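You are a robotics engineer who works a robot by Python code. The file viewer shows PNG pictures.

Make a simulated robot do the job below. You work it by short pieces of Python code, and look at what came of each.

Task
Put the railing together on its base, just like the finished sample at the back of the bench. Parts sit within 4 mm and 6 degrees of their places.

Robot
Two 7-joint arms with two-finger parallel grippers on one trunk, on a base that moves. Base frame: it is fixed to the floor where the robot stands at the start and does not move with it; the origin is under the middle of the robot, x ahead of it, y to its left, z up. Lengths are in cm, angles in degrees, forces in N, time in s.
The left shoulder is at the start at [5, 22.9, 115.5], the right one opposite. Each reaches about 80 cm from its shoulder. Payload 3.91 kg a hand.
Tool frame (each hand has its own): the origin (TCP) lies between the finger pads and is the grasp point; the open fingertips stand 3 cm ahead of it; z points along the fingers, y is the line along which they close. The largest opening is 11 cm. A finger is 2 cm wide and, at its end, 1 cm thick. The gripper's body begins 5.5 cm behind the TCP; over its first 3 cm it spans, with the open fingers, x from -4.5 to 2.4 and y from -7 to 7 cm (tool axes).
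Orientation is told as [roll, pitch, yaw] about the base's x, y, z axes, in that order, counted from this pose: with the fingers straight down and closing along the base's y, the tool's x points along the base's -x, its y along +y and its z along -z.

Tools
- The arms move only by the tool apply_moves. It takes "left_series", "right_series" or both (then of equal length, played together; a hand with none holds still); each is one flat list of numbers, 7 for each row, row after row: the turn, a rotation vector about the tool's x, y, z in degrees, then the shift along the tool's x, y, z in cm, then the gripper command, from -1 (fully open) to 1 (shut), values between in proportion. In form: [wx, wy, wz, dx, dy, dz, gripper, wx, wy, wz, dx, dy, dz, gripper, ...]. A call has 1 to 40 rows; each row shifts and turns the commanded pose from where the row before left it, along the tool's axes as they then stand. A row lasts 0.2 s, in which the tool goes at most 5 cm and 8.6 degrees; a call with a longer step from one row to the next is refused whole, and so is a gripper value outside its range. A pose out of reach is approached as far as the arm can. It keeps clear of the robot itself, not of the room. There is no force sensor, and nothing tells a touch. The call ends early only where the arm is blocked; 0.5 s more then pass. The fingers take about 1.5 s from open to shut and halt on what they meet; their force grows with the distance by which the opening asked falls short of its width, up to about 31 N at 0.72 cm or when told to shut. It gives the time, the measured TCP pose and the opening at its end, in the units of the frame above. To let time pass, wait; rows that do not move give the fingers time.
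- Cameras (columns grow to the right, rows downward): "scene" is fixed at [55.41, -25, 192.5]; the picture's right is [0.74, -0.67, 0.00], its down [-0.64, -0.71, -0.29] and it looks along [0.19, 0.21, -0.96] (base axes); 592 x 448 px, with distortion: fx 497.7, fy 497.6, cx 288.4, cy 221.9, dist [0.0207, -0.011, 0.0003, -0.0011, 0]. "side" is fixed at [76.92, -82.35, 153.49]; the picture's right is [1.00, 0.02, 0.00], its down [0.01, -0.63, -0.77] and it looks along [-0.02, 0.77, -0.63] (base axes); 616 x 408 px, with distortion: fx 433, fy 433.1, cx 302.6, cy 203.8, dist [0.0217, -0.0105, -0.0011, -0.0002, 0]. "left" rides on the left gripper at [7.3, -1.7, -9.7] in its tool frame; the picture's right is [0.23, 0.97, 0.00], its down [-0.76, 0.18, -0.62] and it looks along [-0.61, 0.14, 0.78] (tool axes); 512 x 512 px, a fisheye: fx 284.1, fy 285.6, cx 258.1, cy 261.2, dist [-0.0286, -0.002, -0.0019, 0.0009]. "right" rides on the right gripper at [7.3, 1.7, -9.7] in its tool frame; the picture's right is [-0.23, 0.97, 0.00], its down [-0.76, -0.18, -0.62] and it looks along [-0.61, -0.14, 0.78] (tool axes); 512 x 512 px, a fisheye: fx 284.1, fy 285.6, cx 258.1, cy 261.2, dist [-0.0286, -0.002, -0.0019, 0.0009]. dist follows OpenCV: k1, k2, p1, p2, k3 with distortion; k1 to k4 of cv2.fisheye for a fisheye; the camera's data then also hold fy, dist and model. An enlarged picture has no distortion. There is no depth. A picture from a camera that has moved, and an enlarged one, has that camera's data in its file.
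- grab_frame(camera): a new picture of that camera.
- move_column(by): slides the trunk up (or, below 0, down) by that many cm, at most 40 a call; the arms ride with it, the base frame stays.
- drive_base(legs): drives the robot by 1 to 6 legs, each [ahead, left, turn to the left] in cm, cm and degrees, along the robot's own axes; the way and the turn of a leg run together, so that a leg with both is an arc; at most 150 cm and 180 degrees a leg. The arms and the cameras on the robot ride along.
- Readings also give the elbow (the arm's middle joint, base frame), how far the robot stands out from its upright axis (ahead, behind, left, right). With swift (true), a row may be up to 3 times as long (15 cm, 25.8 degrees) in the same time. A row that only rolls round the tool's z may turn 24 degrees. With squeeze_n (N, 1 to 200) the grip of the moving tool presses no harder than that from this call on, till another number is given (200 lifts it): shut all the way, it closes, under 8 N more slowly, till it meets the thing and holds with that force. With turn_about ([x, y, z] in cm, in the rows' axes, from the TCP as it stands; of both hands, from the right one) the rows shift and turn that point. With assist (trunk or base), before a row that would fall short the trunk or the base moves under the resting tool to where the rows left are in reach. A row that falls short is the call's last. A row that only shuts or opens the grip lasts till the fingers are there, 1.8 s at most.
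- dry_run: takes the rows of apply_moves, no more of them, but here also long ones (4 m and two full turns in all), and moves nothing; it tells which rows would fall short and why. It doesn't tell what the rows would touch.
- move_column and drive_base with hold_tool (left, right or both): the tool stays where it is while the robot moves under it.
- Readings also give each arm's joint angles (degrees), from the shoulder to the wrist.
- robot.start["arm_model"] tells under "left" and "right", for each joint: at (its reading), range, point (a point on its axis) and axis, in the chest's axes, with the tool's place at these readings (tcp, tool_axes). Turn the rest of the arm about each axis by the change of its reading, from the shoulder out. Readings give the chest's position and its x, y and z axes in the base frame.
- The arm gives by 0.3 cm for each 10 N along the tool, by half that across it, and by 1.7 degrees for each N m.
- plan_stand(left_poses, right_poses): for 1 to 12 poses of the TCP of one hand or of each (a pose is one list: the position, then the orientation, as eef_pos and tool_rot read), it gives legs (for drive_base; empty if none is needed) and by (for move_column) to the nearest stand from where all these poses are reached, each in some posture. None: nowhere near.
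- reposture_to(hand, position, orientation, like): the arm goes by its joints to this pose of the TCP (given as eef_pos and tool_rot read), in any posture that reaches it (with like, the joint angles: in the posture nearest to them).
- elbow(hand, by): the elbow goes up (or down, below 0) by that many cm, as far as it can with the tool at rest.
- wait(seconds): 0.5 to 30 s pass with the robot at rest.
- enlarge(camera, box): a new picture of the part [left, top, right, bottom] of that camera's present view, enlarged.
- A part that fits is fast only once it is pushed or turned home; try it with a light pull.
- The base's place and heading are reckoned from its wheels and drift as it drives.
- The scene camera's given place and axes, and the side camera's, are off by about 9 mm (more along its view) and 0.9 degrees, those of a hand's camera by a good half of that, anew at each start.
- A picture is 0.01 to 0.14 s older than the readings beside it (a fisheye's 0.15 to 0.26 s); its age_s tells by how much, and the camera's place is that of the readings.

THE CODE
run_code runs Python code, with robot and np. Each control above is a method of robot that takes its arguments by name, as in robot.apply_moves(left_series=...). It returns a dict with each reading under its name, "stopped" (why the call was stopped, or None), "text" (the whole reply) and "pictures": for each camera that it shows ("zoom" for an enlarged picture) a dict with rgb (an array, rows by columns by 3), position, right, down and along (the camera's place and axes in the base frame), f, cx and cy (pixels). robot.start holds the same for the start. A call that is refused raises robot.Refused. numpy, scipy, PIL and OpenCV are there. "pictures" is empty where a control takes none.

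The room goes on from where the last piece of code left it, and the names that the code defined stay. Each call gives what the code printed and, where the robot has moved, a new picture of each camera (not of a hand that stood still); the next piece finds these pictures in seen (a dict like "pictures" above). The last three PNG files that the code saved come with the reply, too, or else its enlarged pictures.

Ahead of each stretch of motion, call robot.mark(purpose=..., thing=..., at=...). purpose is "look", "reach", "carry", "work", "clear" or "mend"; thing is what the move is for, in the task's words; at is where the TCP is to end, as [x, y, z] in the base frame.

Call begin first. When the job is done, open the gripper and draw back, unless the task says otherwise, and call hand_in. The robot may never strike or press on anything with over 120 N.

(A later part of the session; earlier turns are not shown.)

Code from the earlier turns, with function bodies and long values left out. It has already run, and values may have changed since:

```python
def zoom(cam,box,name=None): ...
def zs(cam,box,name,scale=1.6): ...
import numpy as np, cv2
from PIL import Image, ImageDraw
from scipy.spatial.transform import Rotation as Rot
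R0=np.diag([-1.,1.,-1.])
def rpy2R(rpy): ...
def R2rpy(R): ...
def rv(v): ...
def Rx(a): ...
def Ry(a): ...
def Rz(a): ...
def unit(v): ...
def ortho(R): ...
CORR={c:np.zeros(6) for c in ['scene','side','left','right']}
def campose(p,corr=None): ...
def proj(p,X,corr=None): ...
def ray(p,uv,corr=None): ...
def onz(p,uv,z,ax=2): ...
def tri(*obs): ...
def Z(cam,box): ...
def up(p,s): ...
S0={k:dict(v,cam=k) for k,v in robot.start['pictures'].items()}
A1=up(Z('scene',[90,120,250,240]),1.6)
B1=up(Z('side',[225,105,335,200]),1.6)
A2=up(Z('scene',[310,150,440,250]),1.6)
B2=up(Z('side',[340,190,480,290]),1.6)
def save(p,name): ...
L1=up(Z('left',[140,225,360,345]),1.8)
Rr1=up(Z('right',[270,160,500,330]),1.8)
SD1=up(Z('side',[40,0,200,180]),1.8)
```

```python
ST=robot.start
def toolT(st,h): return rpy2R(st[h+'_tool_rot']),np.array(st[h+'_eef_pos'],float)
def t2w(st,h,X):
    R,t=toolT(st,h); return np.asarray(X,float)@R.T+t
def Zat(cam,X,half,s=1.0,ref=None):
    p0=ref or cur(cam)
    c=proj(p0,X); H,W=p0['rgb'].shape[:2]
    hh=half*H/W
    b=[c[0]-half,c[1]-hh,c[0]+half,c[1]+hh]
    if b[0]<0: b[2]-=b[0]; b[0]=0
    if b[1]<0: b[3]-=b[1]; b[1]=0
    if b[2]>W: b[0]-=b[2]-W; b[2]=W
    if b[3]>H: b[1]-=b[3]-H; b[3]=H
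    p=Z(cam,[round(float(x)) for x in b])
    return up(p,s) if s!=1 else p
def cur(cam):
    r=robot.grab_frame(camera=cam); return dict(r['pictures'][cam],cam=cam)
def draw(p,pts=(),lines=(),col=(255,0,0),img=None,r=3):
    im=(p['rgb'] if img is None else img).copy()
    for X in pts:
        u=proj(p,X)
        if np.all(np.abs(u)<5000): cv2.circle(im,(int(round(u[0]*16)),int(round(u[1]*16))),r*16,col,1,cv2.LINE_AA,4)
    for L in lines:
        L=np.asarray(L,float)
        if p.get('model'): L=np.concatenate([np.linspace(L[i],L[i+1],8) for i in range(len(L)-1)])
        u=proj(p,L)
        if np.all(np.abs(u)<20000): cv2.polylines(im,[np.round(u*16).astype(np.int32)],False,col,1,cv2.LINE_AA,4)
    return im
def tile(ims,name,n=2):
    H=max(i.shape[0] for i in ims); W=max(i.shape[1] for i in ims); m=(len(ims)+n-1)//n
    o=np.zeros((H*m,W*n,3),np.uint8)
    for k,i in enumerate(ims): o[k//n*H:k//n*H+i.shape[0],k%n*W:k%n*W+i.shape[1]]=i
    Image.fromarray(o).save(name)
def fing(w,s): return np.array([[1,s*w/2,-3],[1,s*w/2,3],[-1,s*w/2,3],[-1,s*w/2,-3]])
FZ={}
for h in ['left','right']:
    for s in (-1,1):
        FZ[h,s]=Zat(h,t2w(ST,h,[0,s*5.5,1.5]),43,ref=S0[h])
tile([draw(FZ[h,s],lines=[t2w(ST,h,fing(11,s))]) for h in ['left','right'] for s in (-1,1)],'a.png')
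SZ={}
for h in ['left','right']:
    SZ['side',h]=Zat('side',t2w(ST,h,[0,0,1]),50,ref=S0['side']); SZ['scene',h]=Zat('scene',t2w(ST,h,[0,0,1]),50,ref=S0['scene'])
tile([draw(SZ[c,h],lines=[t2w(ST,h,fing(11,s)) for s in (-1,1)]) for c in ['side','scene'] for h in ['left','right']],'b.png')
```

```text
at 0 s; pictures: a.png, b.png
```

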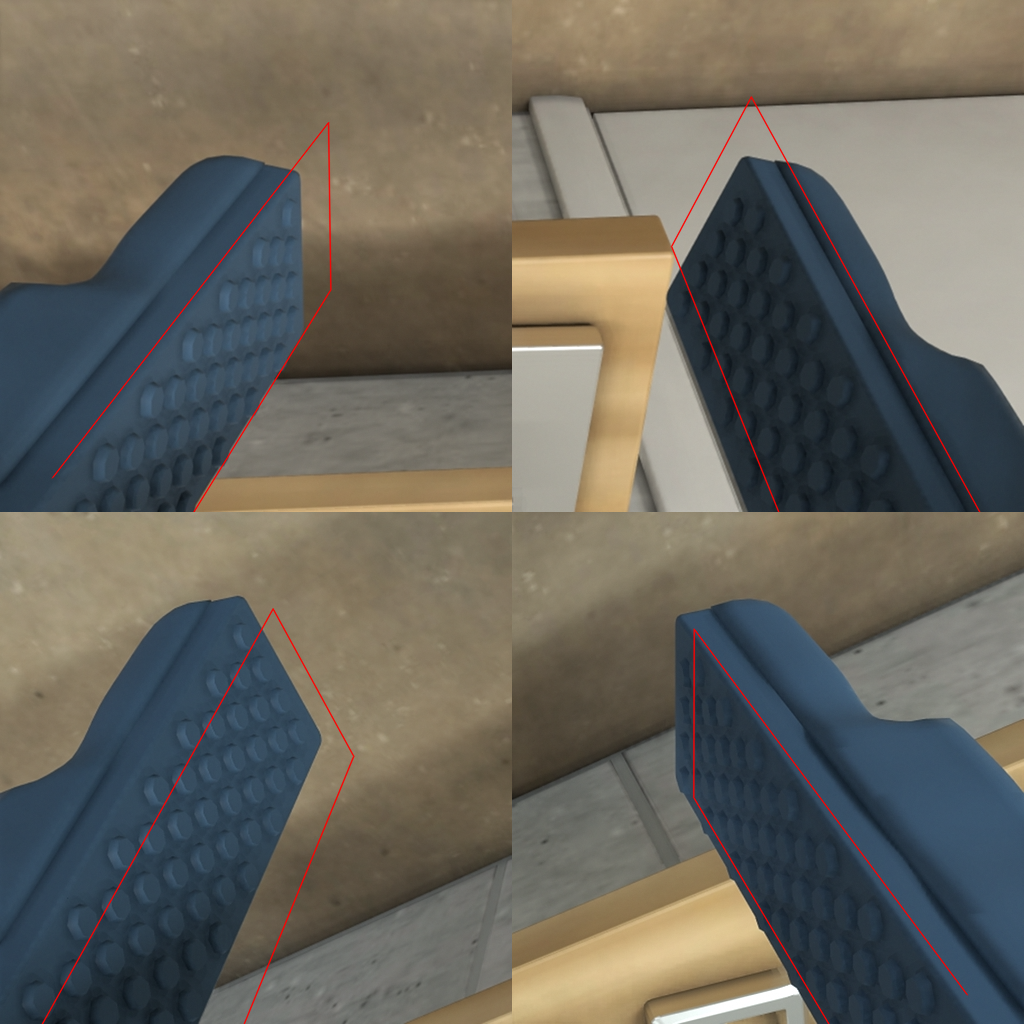

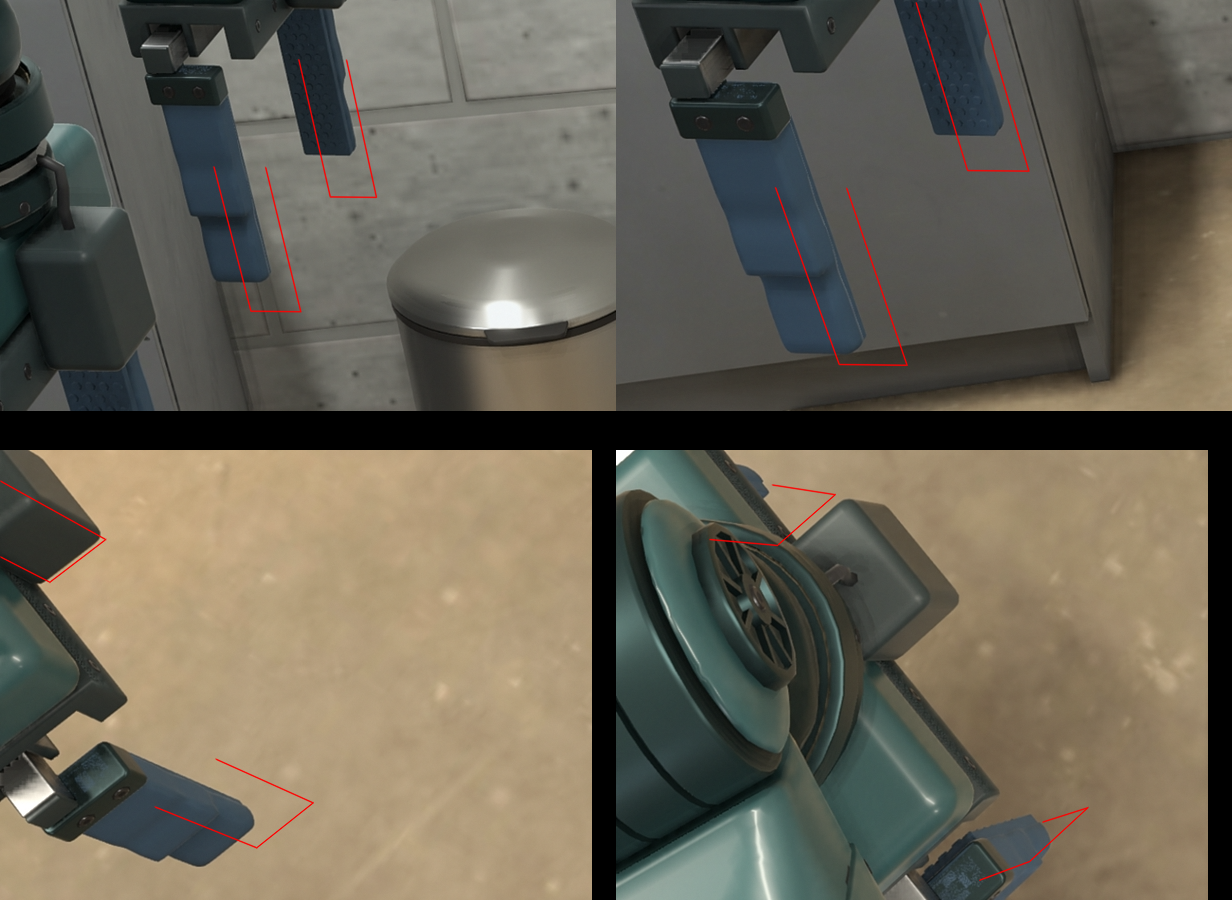

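```python
open('ba.py','w').write('''
import scipy.ndimage as ndi
def camray(p,uv):
    uv=np.atleast_2d(np.asarray(uv,float)); q=dict(p,right=np.array([1.,0,0]),down=np.array([0,1.,0]),along=np.array([0,0,1.]),position=np.zeros(3))
    z={p['cam']:np.zeros(6)}
    if p.get('model'): return np.array([ray(q,u,z)[1] for u in uv])
    return unit(np.stack([(uv[:,0]-p['cx'])/p['f'],(uv[:,1]-p['cy'])/p['f'],np.ones(len(uv))],1))
class BA:
    def __init__(s): s.v={}; s.pr={}; s.obs=[]
    def add(s,n,v,sig=1e3,mean=None):
        v=np.atleast_1d(np.array(v,float)); s.v[n]=v.copy(); s.pr[n]=(v.copy() if mean is None else np.atleast_1d(np.array(mean,float)),np.ones(len(v))*sig)
    def ob(s,kind,p,uv,fn,sig,name=''):
        s.obs.append(dict(kind=kind,p=p,uv=np.atleast_2d(np.array(uv,float)),d=camray(p,uv),fn=fn,sig=sig,name=name))
    def con(s,fn,sig,name=''): s.obs.append(dict(kind='con',fn=fn,sig=sig,name=name,p=None))
    def res1(s,o,V,cache):
        if o['kind']=='con': return np.atleast_1d(o['fn'](V))
        p=o['p']; key=id(p)
        if key not in cache: cache[key]=campose(p,V)
        R,t=cache[key]; d=o['d']@R.T; k=o['kind']; g=o['fn'](V)
        if k=='pt':
            Y=(np.asarray(g)-t)@R; dc=o['d'][0]; e=Y-dc*(Y@dc)
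            a=unit(np.cross([0,1.,0],dc)); return np.array([e@a,e@np.cross(dc,a)])
        if k in('line','cyl'):
            A,B=g[0],g[1]; n=unit(np.cross(d,np.asarray(B)-A)); e=n@(A-t)
            return e if k=='line' else np.abs(e)-g[2]
        if k=='circ':
            c,n,r=g; n=np.asarray(n,float); X=t+d*(((c-t)@n)/(d@n))[:,None]; w=X-c; L=np.linalg.norm(w,axis=1)
            tn=np.cross(n,w/L[:,None]); m=unit(np.cross(d,tn))
            return (L-r)*np.abs(np.sum(m*w/L[:,None],1))
    def solve(s,free=None,loss='soft_l1',verbose=True,obs=None):
        names=[n for n in (free or s.v)]; idx=np.cumsum([0]+[len(s.v[n]) for n in names]); obs=obs or s.obs
        def un(x):
            V=dict(s.v)
            for i,n in enumerate(names): V[n]=x[idx[i]:idx[i+1]]
            return V
        def f(x):
            V=un(x); c={}; r=np.concatenate([s.res1(o,V,c)/o['sig'] for o in obs])
            if loss!='linear': r=np.sign(r)*np.sqrt(2*4*(np.sqrt(1+r*r/4)-1))
            return np.concatenate([r]+[(V[n]-s.pr[n][0])/s.pr[n][1] for n in names])
        x=np.concatenate([s.v[n] for n in names]); lam=1e-4; r=f(x)
        for it in range(25):
            J=np.stack([(f(x+1e-4*e)-r)/1e-4 for e in np.eye(len(x))],1); H=J.T@J; g=J.T@r
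            for k in range(8):
                dx=-np.linalg.solve(H+lam*np.diag(np.diag(H)),g); r2=f(x+dx)
                if r2@r2<=r@r: lam/=10; break
                lam*=10
            else: break
            x=x+dx; imp=r@r-r2@r2; r=r2
            if imp<2e-3: break
        s.v=un(x); sd=np.sqrt(np.diag(np.linalg.inv(H))); s.sd={n:sd[idx[i]:idx[i+1]] for i,n in enumerate(names)}
        if verbose: print('cost',round(r@r,1),'n',len(r),'it',it)
        return s.v
    def report(s,th=2,obs=None):
        c={}
        for o in (obs or s.obs):
            r=s.res1(o,s.v,c)
            if np.max(np.abs(r/o['sig']))>th: print('  ',o['name'],o['p']['cam'] if o['p'] else '',np.round(r[:6],3))
    def show(s,*ns):
        for n in (ns or s.v): print(n,s.v[n],'+-',s.sd.get(n))
def gray(p):
    if '_g' not in p: p['_g']=ndi.gaussian_filter(p['rgb'].astype(float),(0.8,0.8,0))
    return p['_g']
def profile(p,pts,nrm,w,step=0.5):
    o=np.arange(-w-1,w+1+1e-6,step); P=pts[:,None,:]+o[None,:,None]*nrm[:,None,:]; g=gray(p)
    I=np.stack([ndi.map_coordinates(g[...,c],[P[...,1],P[...,0]],order=1,mode='nearest') for c in range(3)],-1)
    G=np.gradient(I,step,axis=1); return o,I,G
def edge(p,a,b,w=5,pol=0,n=None):
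    # straight edge near a-b; pol=+1: brighter toward the normal (dy,-dx)
    a=np.array(a,float); b=np.array(b,float); L=np.linalg.norm(b-a); d=(b-a)/L; nr=np.array([d[1],-d[0]])
    n=n or int(np.clip(L/2,8,80)); s=np.linspace(0,1,n); pts=a+s[:,None]*(b-a)
    o,I,G=profile(p,pts,np.tile(nr,(n,1)),w)
    M=np.linalg.norm(G,axis=2) if pol==0 else np.clip(pol*G.mean(2),0,None)
    M=np.sqrt(M); cand=np.arange(-w,w+.01,.5); best=(-1,0,0)
    for oa in cand:
        oo=oa+(cand[:,None]-oa)*s[None,:]
        sc=ndi.map_coordinates(M,[np.tile(np.arange(n),(len(cand),1)),(oo-o[0])/.5],order=1).mean(1)
        k=sc.argmax()
        if sc[k]>best[0]: best=(sc[k],oa,cand[k])
    _,oa,ob=best
    def sc(x): return -ndi.map_coordinates(M,[np.arange(n),(x[0]+(x[1]-x[0])*s-o[0])/.5],order=3,mode='nearest').mean()
    from scipy.optimize import minimize
    x=minimize(sc,[oa,ob],method='Nelder-Mead',options=dict(xatol=.03,fatol=1e-3,initial_simplex=[[oa,ob],[oa+.4,ob],[oa,ob+.4]])).x
    return np.array([a+x[0]*nr,b+x[1]*nr])
def curve(p,pts,nrm,w=4,pol=0):
    o,I,G=profile(p,pts,nrm,w); M=np.linalg.norm(G,axis=2) if pol==0 else np.clip(pol*G.mean(2),0,None)
    k=np.clip(M[:,2:-2].argmax(1)+2,2,len(o)-3); i=np.arange(len(pts)); y0,y1,y2=M[i,k-1],M[i,k],M[i,k+1]
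    off=o[k]+.5*np.clip(.5*(y0-y2)/(y0-2*y1+y2-1e-9),-1,1)
    return pts+off[:,None]*nrm,y1
def circ3(c,n,r,ang=None):
    n=unit(n); a=unit(np.cross(n,[0,0,1.]) if abs(n[2])<.9 else np.array([1.,0,0])-n*n[0]); b=np.cross(n,a)
    ang=np.radians(np.linspace(0,360,37) if ang is None else ang)
    return np.asarray(c)+r*(np.cos(ang)[:,None]*a+np.sin(ang)[:,None]*b)
''')
exec(open('ba.py').read())
A3=up(Z('scene',[160,30,310,190]),1.8); save(A3,'a.png')
B3=up(Z('side',[290,100,410,200]),1.6)
A4=up(Z('scene',[225,190,335,275]),1.6); B4=up(Z('side',[260,190,345,255]),1.6)
R2=up(Z('right',[310,245,396,331]),1.6); save(R2,'b.png')
R3=up(Z('right',[440,200,512,330]),1.6); save(R3,'c.png')
```

```text
at 0 s; pictures: a.png, b.png, c.png
```

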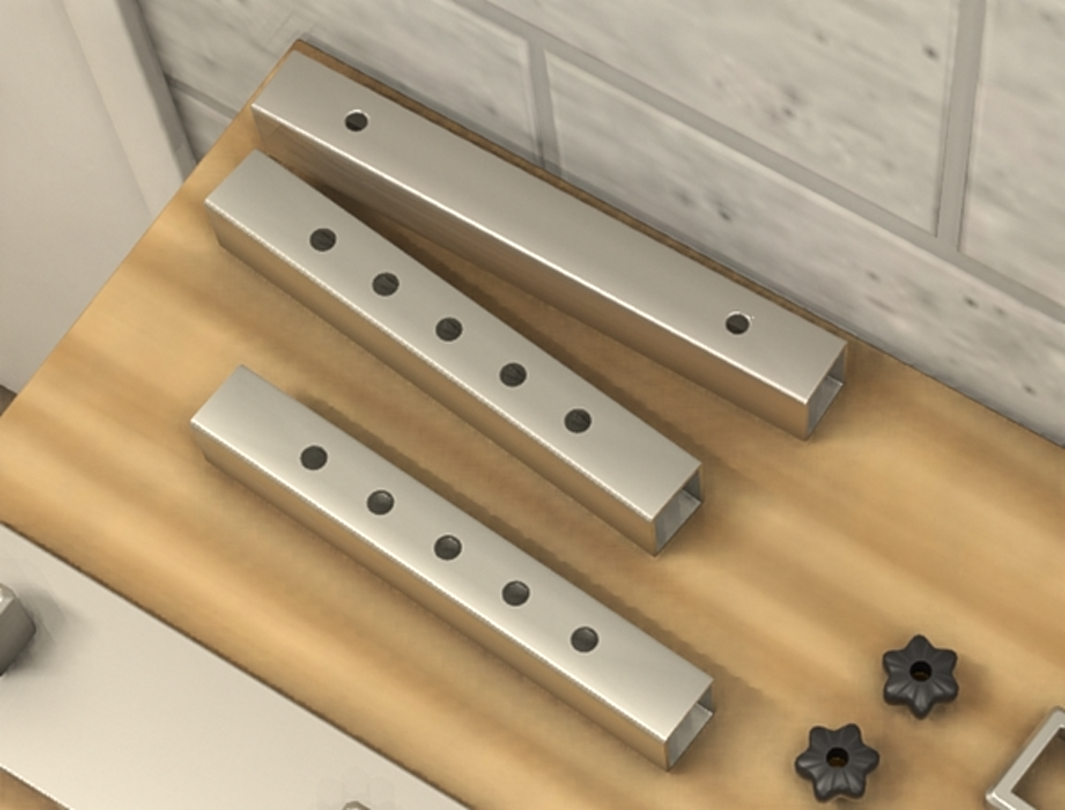

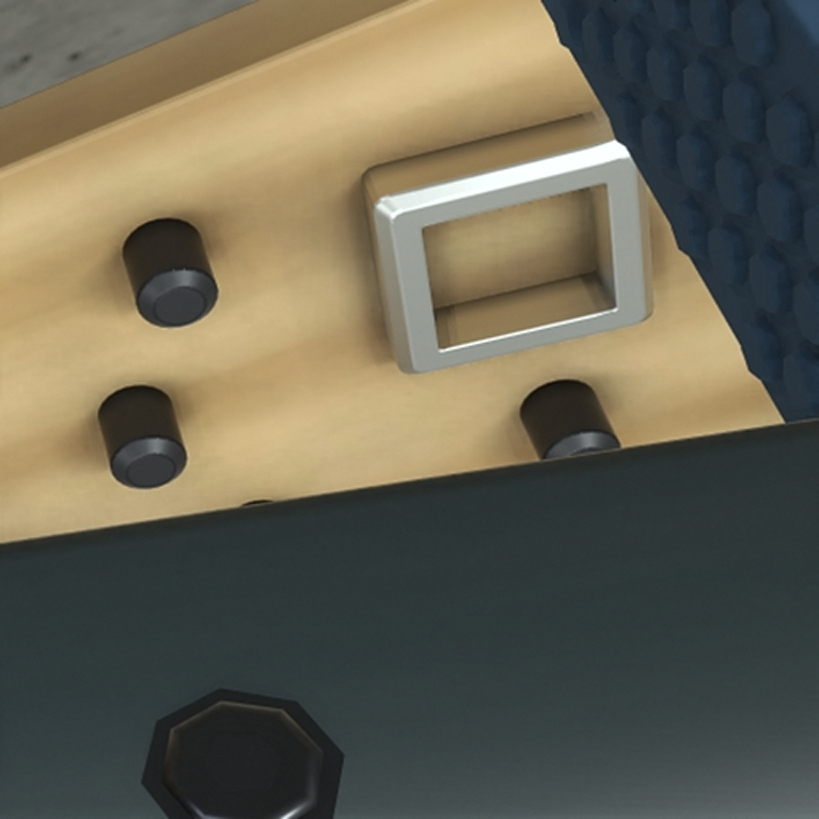

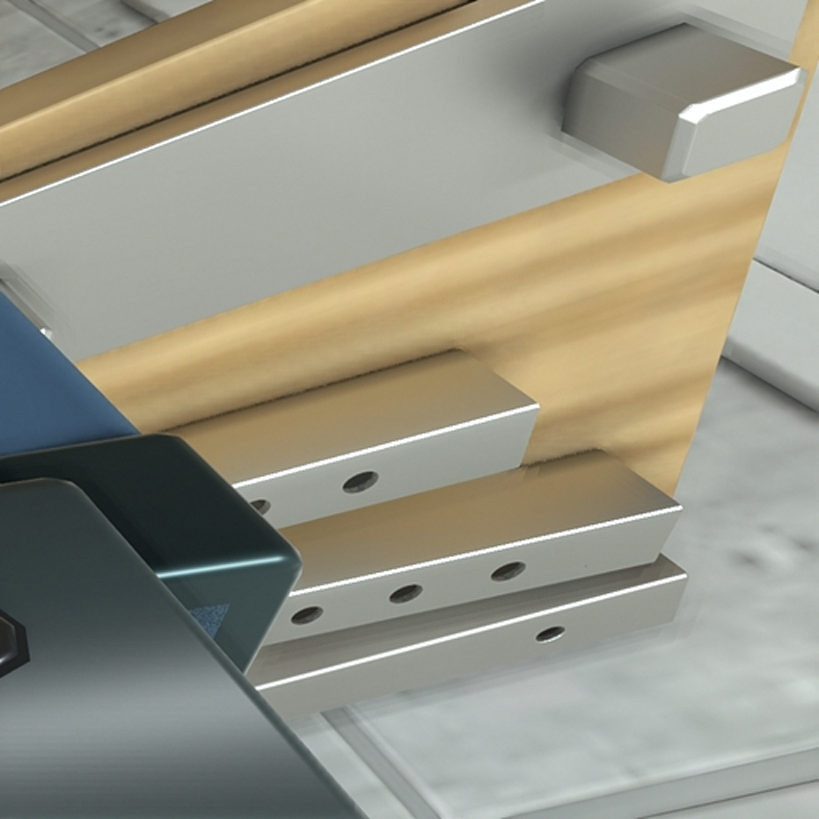

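```python
A5=up(Z('scene',[290,210,480,360]),1.6); B5=up(Z('side',[270,230,470,390]),1.6)
A6=up(Z('scene',[340,40,570,240]),1.0); B6=up(Z('side',[430,150,590,330]),1.6); B7=Z('side',[380,60,600,340])
ba=BA()
for c in ['scene','side']: ba.add(c,np.zeros(6),np.array([.55,.55,.55,.5,.5,.9]))
for c in ['left','right']: ba.add(c,np.zeros(6),np.array([.35,.35,.35,.3,.3,.5]))
ba.add('fg',[1,5.5,3],np.array([.04,.05,.15]))
def pt(name,obs,zn=None,sig=1.5):
    X,_=tri(*obs[:2])
    if zn:
        if zn not in ba.v: ba.add(zn,X[2])
        ba.add(name,X[:2]); fn=lambda V:np.r_[V[name],V[zn]]
    else: ba.add(name,X); fn=lambda V:V[name]
    for p,uv in obs: ba.ob('pt',p,uv,fn,sig*np.linalg.norm(X-p['position'])/p['f'],name)
pt('b1',[(A1,(52,253)),(B1,(234,178)),(L1,(783,404))],'zb',2)
pt('b2',[(A1,(202,67)),(B1,(442,155)),(L1,(757,552))],'zb',2)
pt('b3',[(A1,(846,458)),(B1,(596,557)),(L1,(129,565))],'zb',2)
pt('b4',[(A1,(703,660)),(B1,(346,594)),(L1,(80,419))],'zb',2)
pt('sb1',[(A2,(274,110)),(B2,(399,187))],'zb',2)
pt('sb4',[(A5,(872,101)),(B5,(879,394))],'zb',3)
pt('sp1',[(A1,(193,173)),(B1,(351,140)),(L1,(677,549)),(R3,(741,133))],'zs',2.5)
pt('sp2',[(A1,(654,459)),(B1,(445,419)),(L1,(189,559))],'zs',2.5)
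h1a=[(314,457),(380,502),(448,547),(515,593),(584,639)]; h1b=[(253,248),(271,295),(290,343),(310,394),(331,447)]
h2a=[(322,239),(385,284),(448,328),(512,374),(577,420)]; h2b=[(415,155),(433,198),(451,241),(470,287),(490,336)]
for i in range(5):
    pt('h1%d'%i,[(A3,h1a[i]),(B3,h1b[i])]+([(R3,(360,481))] if i==0 else []),'zp',1)
    pt('h2%d'%i,[(A3,h2a[i]),(B3,h2b[i])]+([(R3,[(508,571),(405,593),(306,615)][i])] if i<3 else []),'zp',1)
pt('hr0',[(A3,(356,121)),(B3,(523,116)),(R3,(551,634))],'zh',1); pt('hr1',[(A3,(737,323)),(B3,(702,355))],'zh',1)
for i,(a,b,r) in enumerate([((388,566),(249,358),(180,303)),((563,462),(476,393),(150,470)),((776,391),(712,471),None),((628,265),(686,317),None),((364,133),(572,112),None)]):
    pt('cap%d'%i,[(A4,a),(B4,b)]+([(R2,r)] if r else []),'zc',1.5)
for i,(a,b,r) in enumerate([((233,432),(241,224),(421,226)),((334,325),(407,215),(439,351)),((225,231),(400,112),(616,310)),((123,338),(235,117),(608,181))]):
    pt('colA%d'%i,[(A4,a),(B4,b),(R2,r)],'zcol',1.5)
for i,(a,b) in enumerate([((249,331),(247,273)),((319,238),(358,259)),((217,169),(323,187)),((146,262),(217,197))]):
    pt('colB%d'%i,[(A2,a),(B2,b)],'zcol',1.5)
pt('pin1',[(A2,(474,330)),(B2,(384,281))],'zpin',2); pt('pin2',[(A2,(685,455)),(B2,(476,441))],'zpin',2)
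for i,(a,b) in enumerate([((716,163),(699,315)),((740,90),(765,290)),((819,114),(814,349)),((796,192),(747,378)),((800,269),(702,426)),((841,204),(779,411)),((913,247),(821,483)),((873,315),(740,501))]):
    pt('pl%d'%i,[(A5,a),(B5,b)],'zpl',2)
def fpt(p,h,uv,sx,sy,sig=3,dy=0):
    X=t2w(ST,h,[sx,sy*5.5,3])
    ba.ob('pt',p,uv,lambda V:t2w(ST,h,V['fg']*[sx,sy,1]+[0,dy*sy,0]),max(0.015,sig*np.linalg.norm(X-p['position'])/p['f']),'f%s%d%d'%(h,sx,sy))
fpt(FZ['left',-1],'left',(300,171),1,-1); fpt(FZ['left',-1],'left',(303,334),-1,-1)
fpt(FZ['left',1],'left',(745-512,155),1,1); fpt(FZ['left',1],'left',(665-512,297),-1,1)
fpt(FZ['right',-1],'right',(243,595-512),1,-1); fpt(FZ['right',-1],'right',(322,738-512),-1,-1)
fpt(FZ['right',1],'right',(677-512,615-512),1,1); fpt(FZ['right',1],'right',(677-512,782-512),-1,1)
fpt(SZ['side','left'],'left',(305,155),1,1,2); fpt(SZ['side','left'],'left',(351,155),-1,1,2)
fpt(SZ['side','right'],'right',(934-616,135),1,1,2); fpt(SZ['side','right'],'right',(997-616,136),-1,1,2)
fpt(SZ['scene','right'],'right',(1032-616,814-450),-1,-1,3)
ba.solve(); ba.report(2.5); ba.show('scene','side','left','right','fg','zb','zs','zp','zh','zc','zcol','zpin','zpl')
for n in ba.v:
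    if len(ba.v[n])==2: print(n,ba.v[n],end='; ')
```

```text
cost 53.9 n 355 it 11
scene [-0.072  0.707  0.216  0.361  0.215  0.871] +- [0.193 0.178 0.107 0.299 0.351 0.324]
side [-0.776  0.358 -0.356  0.041 -0.544  0.835] +- [0.096 0.106 0.102 0.253 0.173 0.386]
left [ 0.167  0.29  -0.201  0.094 -0.486  0.209] +- [0.152 0.226 0.124 0.068 0.089 0.139]
right [-0.23   0.072 -0.132  0.238  0.131  0.076] +- [0.141 0.115 0.091 0.038 0.089 0.14 ]
fg [0.973 5.519 2.919] +- [0.014 0.038 0.129]
zb [81.108] +- [0.223]
zs [85.209] +- [0.214]
zp [83.731] +- [0.227]
zh [83.721] +- [0.245]
zc [81.899] +- [0.216]
zcol [81.241] +- [0.217]
zpin [86.364] +- [0.228]
zpl [82.307] +- [0.234]
b1 [55.969 39.949]; b2 [65.457 42.483]; b3 [73.737 11.751]; b4 [64.188  9.233]; sb1 [99.185 -0.768]; sb4 [108.102 -31.427]; sp1 [62.009 36.51 ]; sp2 [67.677 15.252]; h10 [78.739 32.199]; h20 [86.59  41.051]; h11 [79.541 28.274]; h21 [87.257 37.065]; h12 [80.374 24.353]; h22 [87.93  33.163]; h13 [81.172 20.443]; h23 [88.575 29.226]; h14 [81.998 16.53 ]; h24 [89.237 25.258]; hr0 [92.113 45.105]; hr1 [98.442 24.014]; cap0 [70.284 -5.014]; cap1 [75.704 -6.081]; cap2 [81.25  -8.523]; cap3 [80.727 -3.239]; cap4 [77.95   4.416]; colA0 [69.745  0.628]; colA1 [73.836  1.049]; colA2 [73.453  5.093]; colA3 [69.317  4.708]; colB0 [92.967 -5.795]; colB1 [97.032 -5.013]; colB2 [96.252 -1.017]; colB3 [92.202 -1.764]; pin1 [ 96.441 -11.422]; pin2 [ 98.335 -18.708]; pl0 [ 99.889 -28.249]; pl1 [103.404 -26.63 ]; pl2 [105.152 -29.985]; pl3 [101.55  -31.757]; pl4 [ 98.942 -34.371]; pl5 [102.663 -33.551]; pl6 [103.659 -37.22 ]; pl7 [ 99.862 -38.132];
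at 0 s; pictures: 040_zoom.png, 041_zoom.png, 042_zoom.png
```

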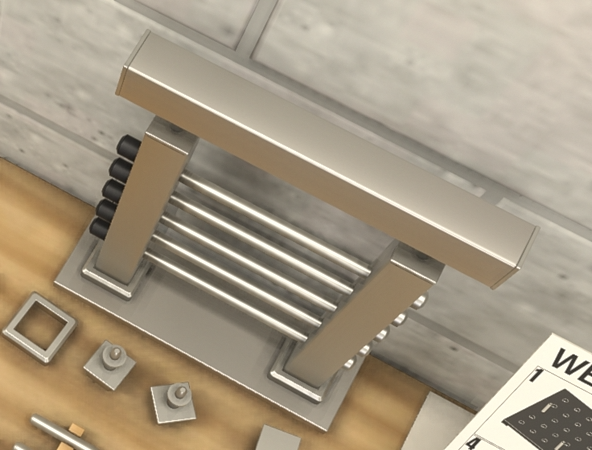

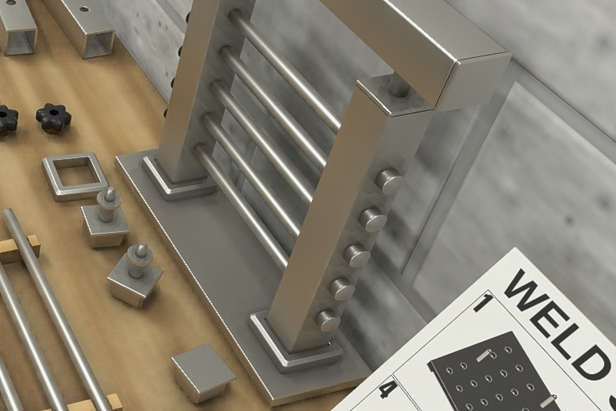

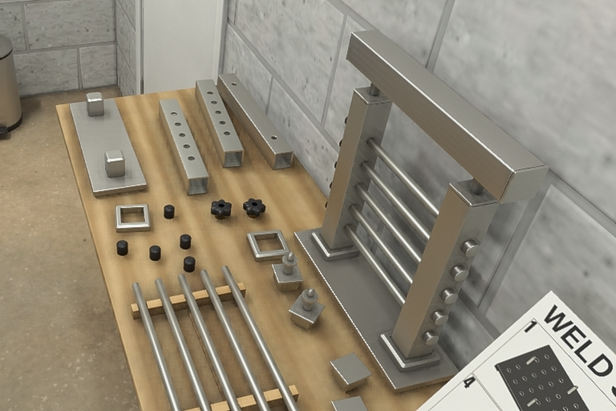

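```python
for c in CORR: CORR[c]=ba.v[c].copy()
T=lambda *o: tri(*o)
print('post1 ends',[onz(A3,u,83.73) for u in [(191,421),(243,365),(712,681),(666,739)]])
print('post2 ends',[onz(A3,u,83.73) for u in [(205,202),(255,149),(700,463),(654,519)]])
print('rail ends',[onz(A3,u,83.73) for u in [(251,105),(297,51),(847,344),(808,402)]])
print('bottoms',T((A3,(668,769)),(B3,(314,612))),T((A3,(713,714)),(B3,(405,603))),T((A3,(655,555)),(B3,(473,490))),T((A3,(808,439)),(B3,(697,499))))
print('bench',[onz(A3,u,79.85) for u in [(300,39),(1064,447),(0,428)]],onz(A1,(0,310),79.85),onz(A1,(680,719),79.85),onz(A5,(560,719),79.85))
print('rod tips',[T((A5,a),(B5,b)) for a,b in [((94,333),(153,101)),((252,76),(404,53))]])
print('rod heads',[T((A5,a),(B5,b)) for a,b in [((643,657),(306,568)),((786,381),(615,491))]])
P1=up(Z('side',[315,165,345,200]),1.5); P2=up(Z('side',[375,155,405,185]),1.5)
P3=up(Z('side',[370,225,430,290]),1.5); P4=up(Z('side',[405,295,465,360]),1.5)
tile([P1['rgb'],P2['rgb'],P3['rgb'],P4['rgb']],'a.png')
P5=up(Z('side',[470,160,580,260]),1.6); save(P5,'b.png')
P6=up(Z('scene',[470,120,570,215]),1.6); save(P6,'c.png')
```

```text
post1 ends [array([75.676, 37.602, 83.73 ]), array([79.391, 38.27 , 83.73 ]), array([84.973, 10.959, 83.73 ]), array([81.491, 10.251, 83.73 ])]
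post2 ends [array([83.69 , 46.496, 83.73 ]), array([87.392, 47.183, 83.73 ]), array([92.056, 19.635, 83.73 ]), array([88.495, 18.919, 83.73 ])]
rail ends [array([88.843, 49.276, 83.73 ]), array([92.522, 50.172, 83.73 ]), array([101.553,  19.591,  83.73 ]), array([98.039, 18.56 , 83.73 ])]
bottoms (array([81.394, 10.305, 79.857]), [0.08, 0.08]) (array([85.023, 11.007, 79.795]), [0.09, 0.09]) (array([88.418, 19.049, 79.799]), [0.02, 0.02]) (array([98.127, 18.621, 79.86 ]), [0.04, 0.04])
bench [array([94.424, 53.343, 79.85 ]), array([107.199,   9.798,  79.85 ]), array([69.234, 45.877, 79.85 ])] [52.917 40.078 79.85 ] [62.149  8.391 79.85 ] [ 76.506 -41.039  79.85 ]
rod tips [(array([ 72.828, -14.193,  81.58 ]), [0.01, 0.01]), (array([ 86.827, -10.316,  81.792]), [0.03, 0.03])]
rod heads [(array([ 80.746, -41.462,  81.774]), [0.07, 0.07]), (array([ 94.634, -37.491,  81.853]), [0.11, 0.11])]
at 0 s; pictures: a.png, b.png, c.png
```

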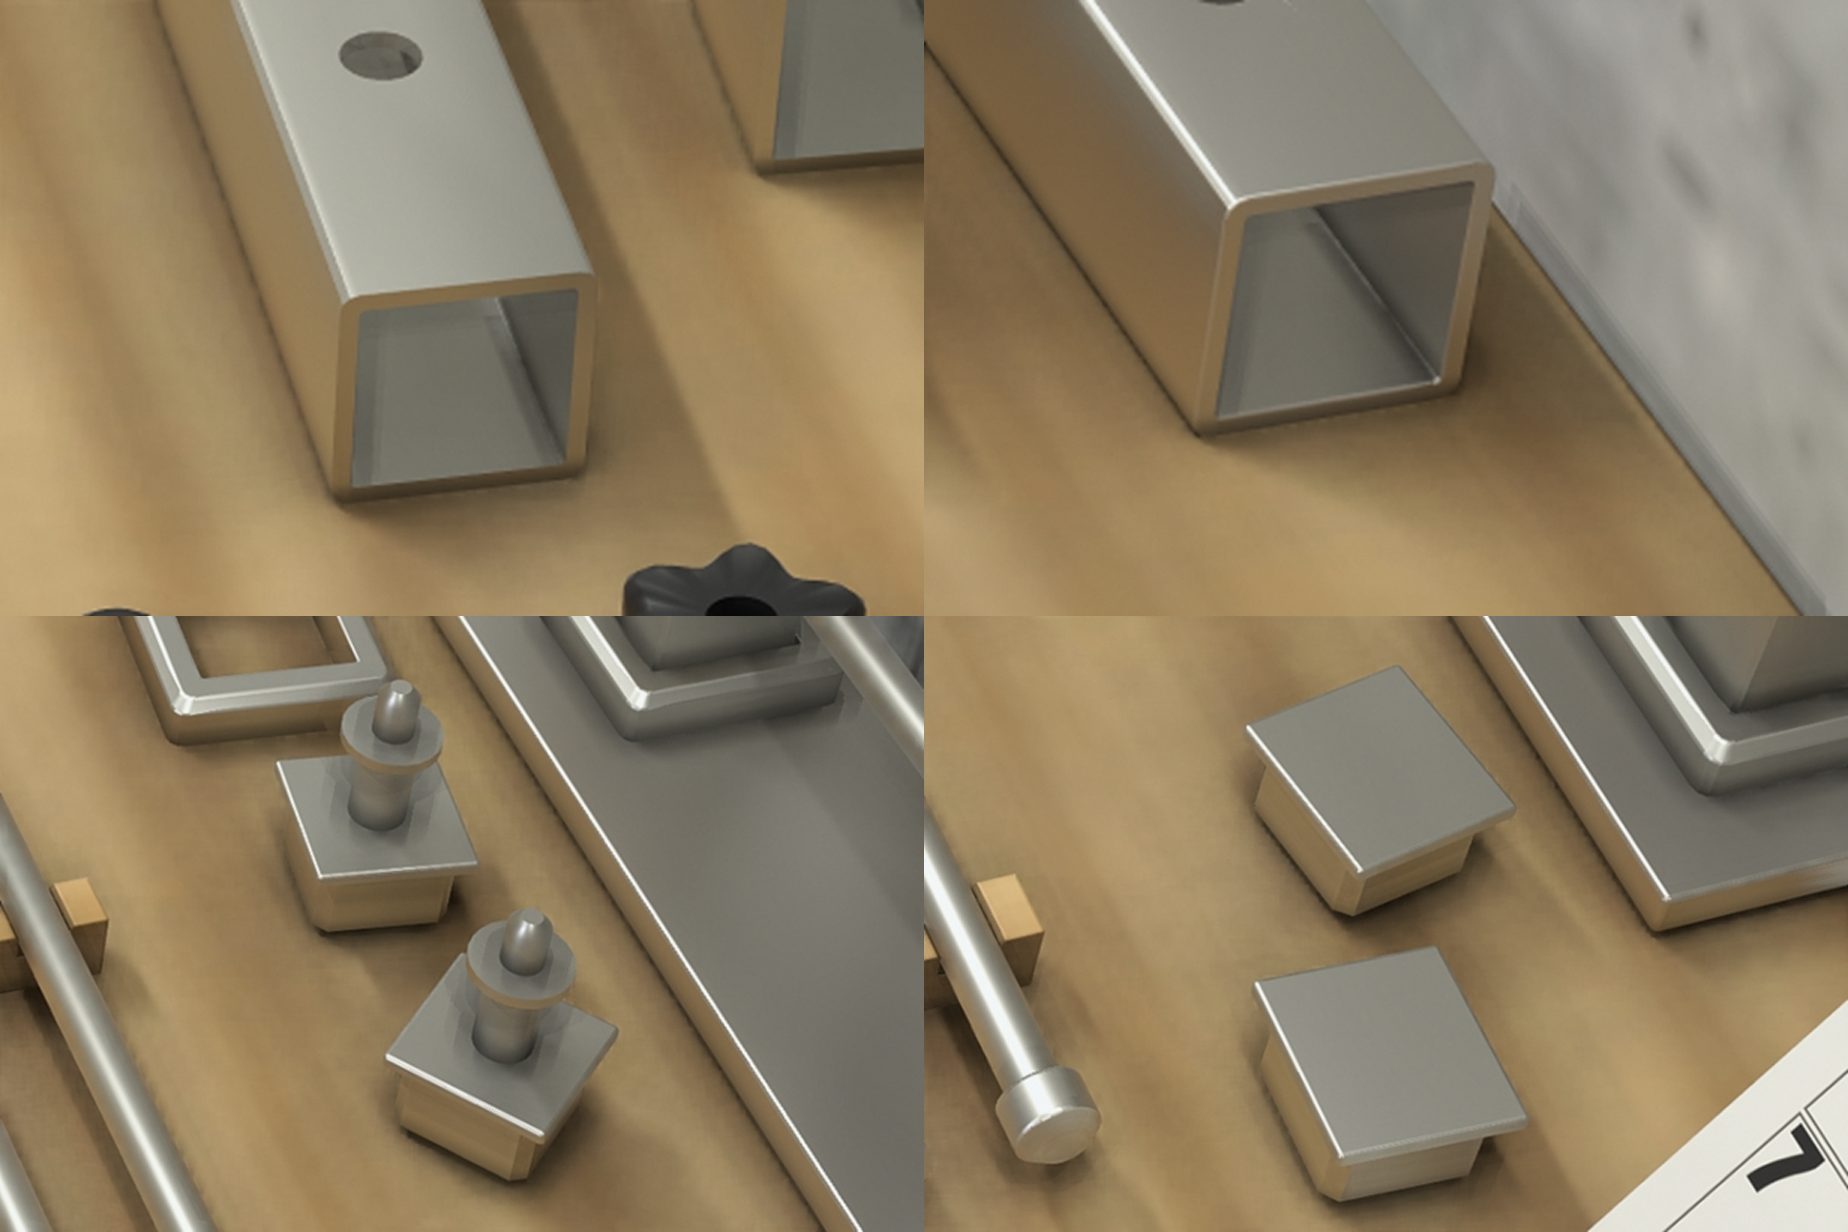

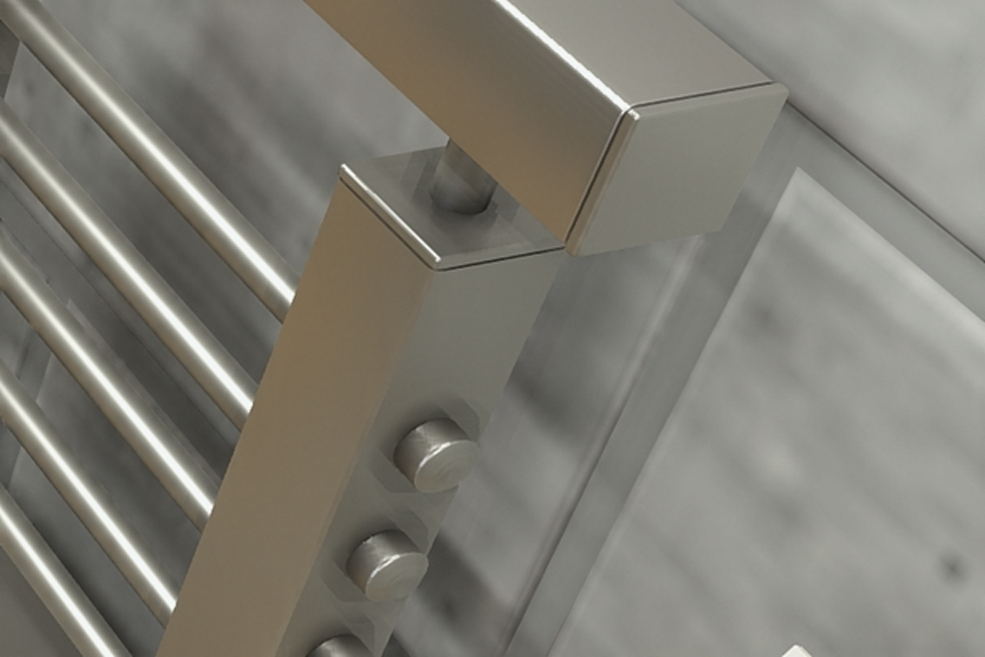

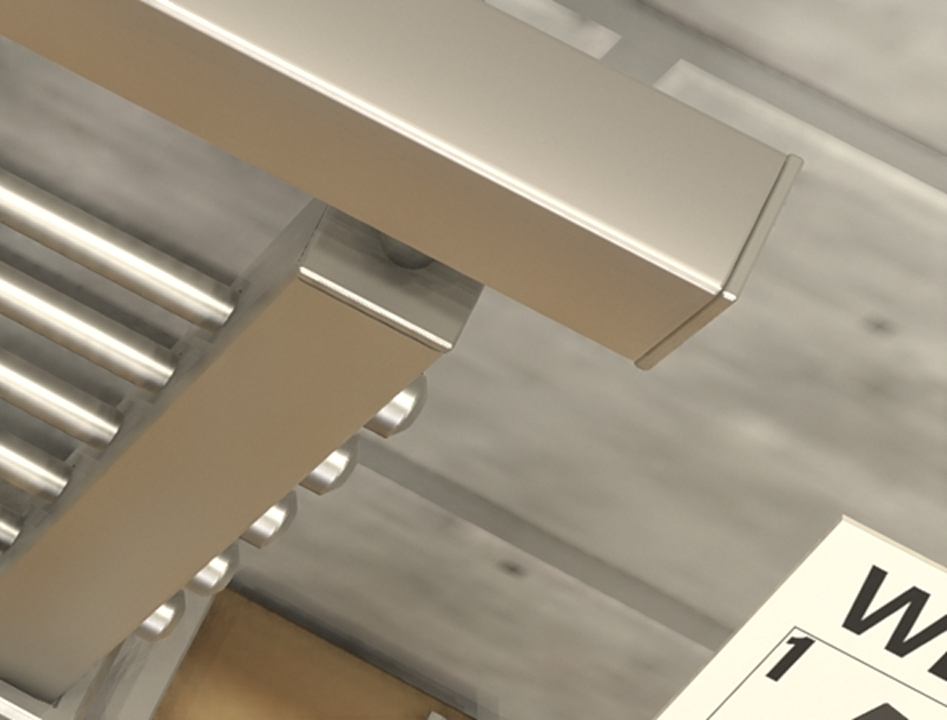

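```python
TH=14.93; C0=np.array([64.843,25.881,0])
def w2r(X): return (np.asarray(X,float)-C0)@Rz(TH)
def r2w(X): return np.asarray(X,float)@Rz(TH).T+C0
print('wall foot',[w2r(onz(L1,u,0)) for u in [(30,256),(330,244),(690,229),(900,223)]])
print('bench back',w2r([94.424,53.343,0]),w2r([107.199,9.798,0]),'front',w2r([52.917,40.078,0]),w2r([76.506,-41.039,0]))
W1=up(Z('scene',[170,0,400,130]),1.7); save(W1,'a.png')
W2=up(Z('side',[320,0,560,200]),1.7); save(W2,'b.png')
W3=up(Z('scene',[40,320,220,448]),1.7); save(W3,'c.png')
```

```text
wall foot [array([ 37.68 , -58.246,   0.   ]), array([ 36.957, -19.393,   0.   ]), array([36.014, 26.491,  0.   ]), array([35.877, 52.96 ,  0.   ])]
bench back [35.658 18.914  0.   ] [ 36.783 -26.453   0.   ] front [-7.866 16.79   0.   ] [ -5.972 -67.666   0.   ]
at 0 s; pictures: a.png, b.png, c.png
```

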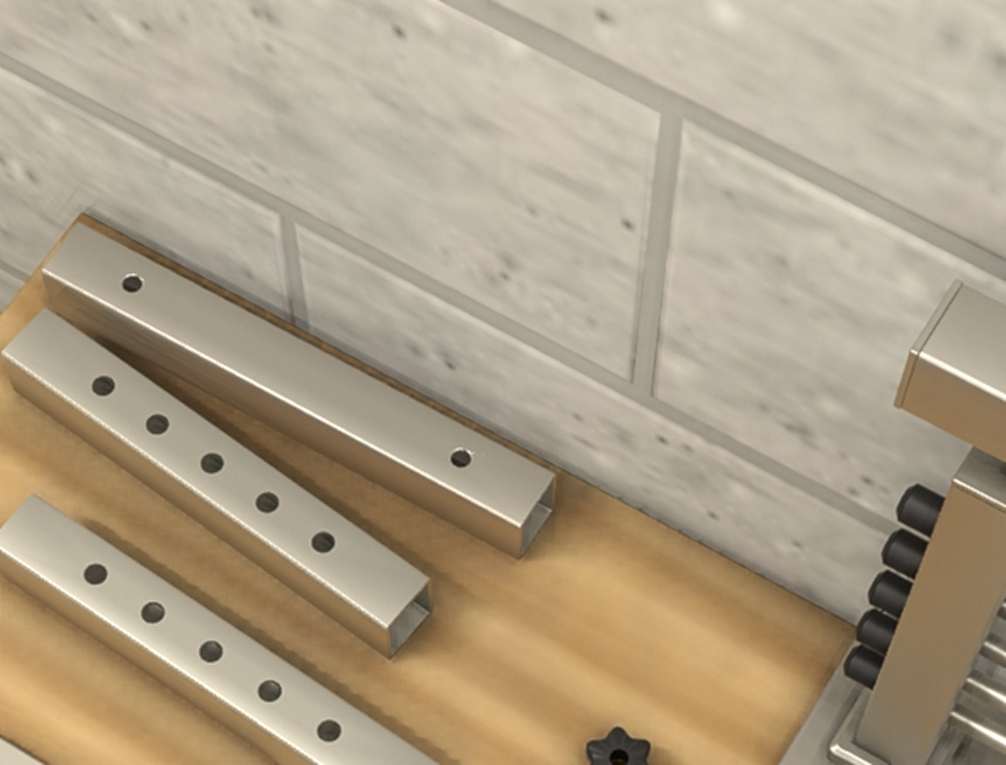

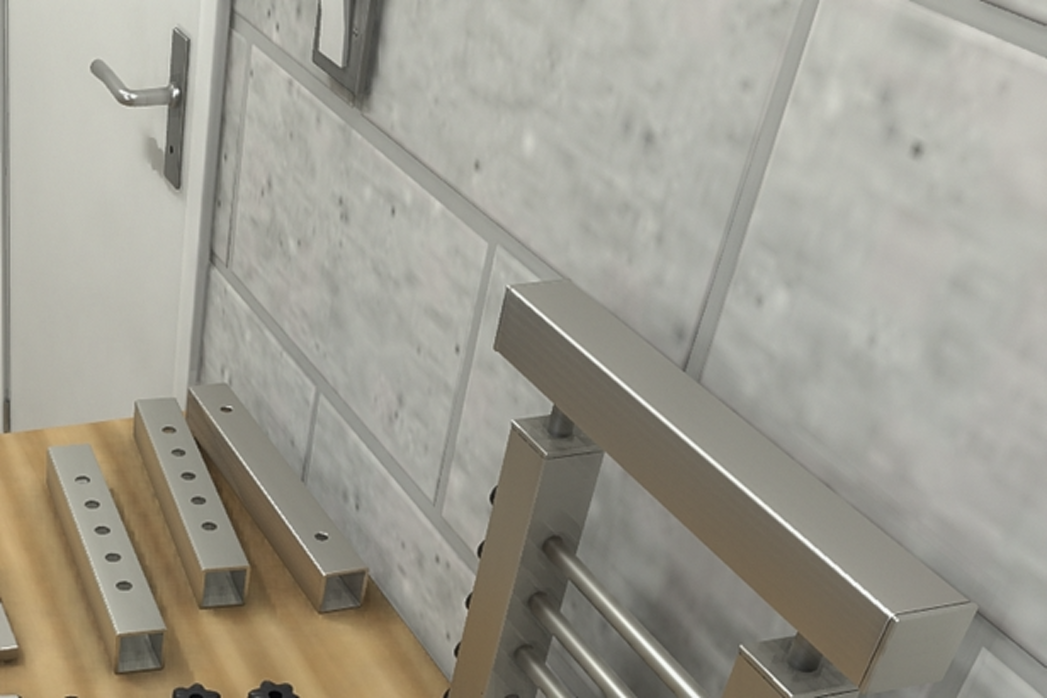

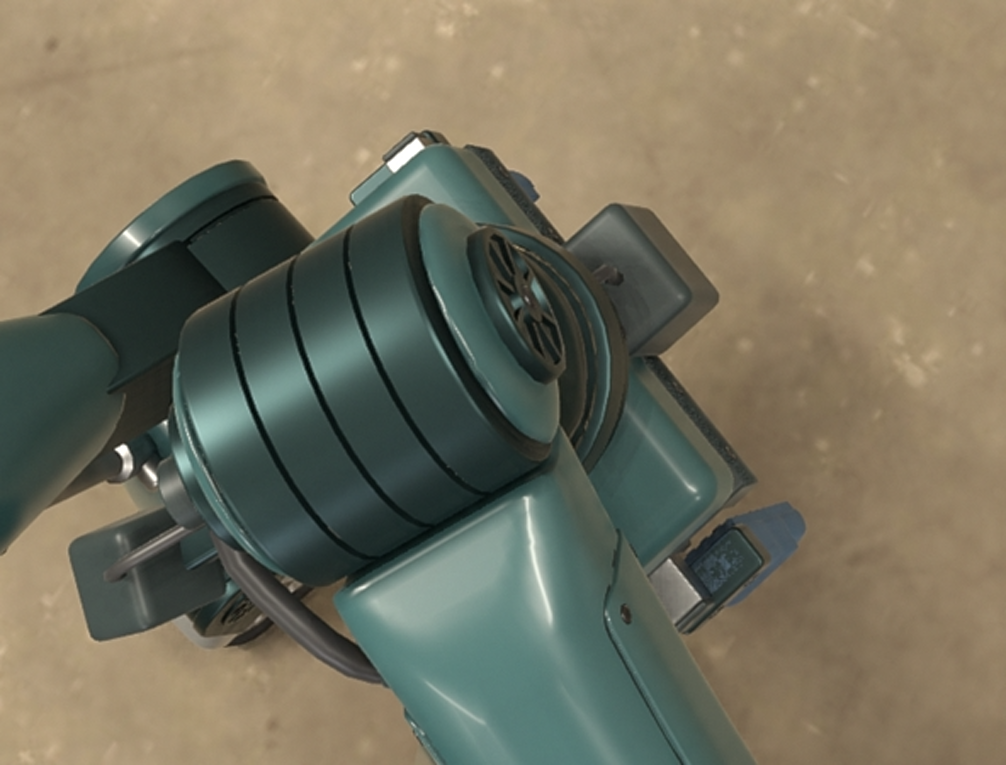

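```python
for a,b in [((290,218),(316,392)),((643,388),(438,510)),((672,108),(495,245))]:
    X,e=tri((W1,a),(W2,b)); print(w2r(X),e)
def onplane(p,uv,P,n):
    t,d=ray(p,uv); return t+d*((P-t)@n)/(d@n)
for u in [(362,97),(313,60),(380,5)]: print('switch',w2r(onplane(W2,u,r2w([35.8,0,0]),Rz(16.2)[:,0])))
def w2t(st,h,X):
    R,t=toolT(st,h); return (np.asarray(X)-t)@R
# gripper outline
def boxl(lo,hi):
    c=np.array([[x,y,z] for x in (lo[0],hi[0]) for y in (lo[1],hi[1]) for z in (lo[2],hi[2])],float)
    return [c[[i,j]] for i in range(8) for j in range(i) if bin(i^j).count('1')==1]
GB=[((-2.4,-5.7,-8),(2.4,5.7,-5.5)),((-2.4,-5.7,-11.3),(2.4,5.7,-8)),((-5,-1.8,-11.5),(-2.4,1.8,-7)),((6,0,-12.5),(9.5,3.4,-9.3))]
ls=[t2w(ST,'right',l) for b in GB for l in boxl(*b)]
Image.fromarray(draw(W3,lines=ls)).save('a.png'); Image.fromarray(draw(SD1,lines=ls)).save('b.png')
p=up(S0['right'],2); Image.fromarray(draw(p,lines=[t2w(ST,'right',l) for b in GB[:1] for l in boxl(*b)])).save('c.png')
```

```text
[36.566  3.721 89.078] [0.19, 0.19]
[ 37.187 -18.69   90.719] [0.01, 0.01]
[ 37.64  -18.268 111.491] [0.05, 0.05]
switch [ 35.766   1.512 115.002]
switch [ 35.558  10.933 114.883]
switch [ 35.784   0.713 121.741]
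at 0 s; pictures: a.png, b.png, c.png
```

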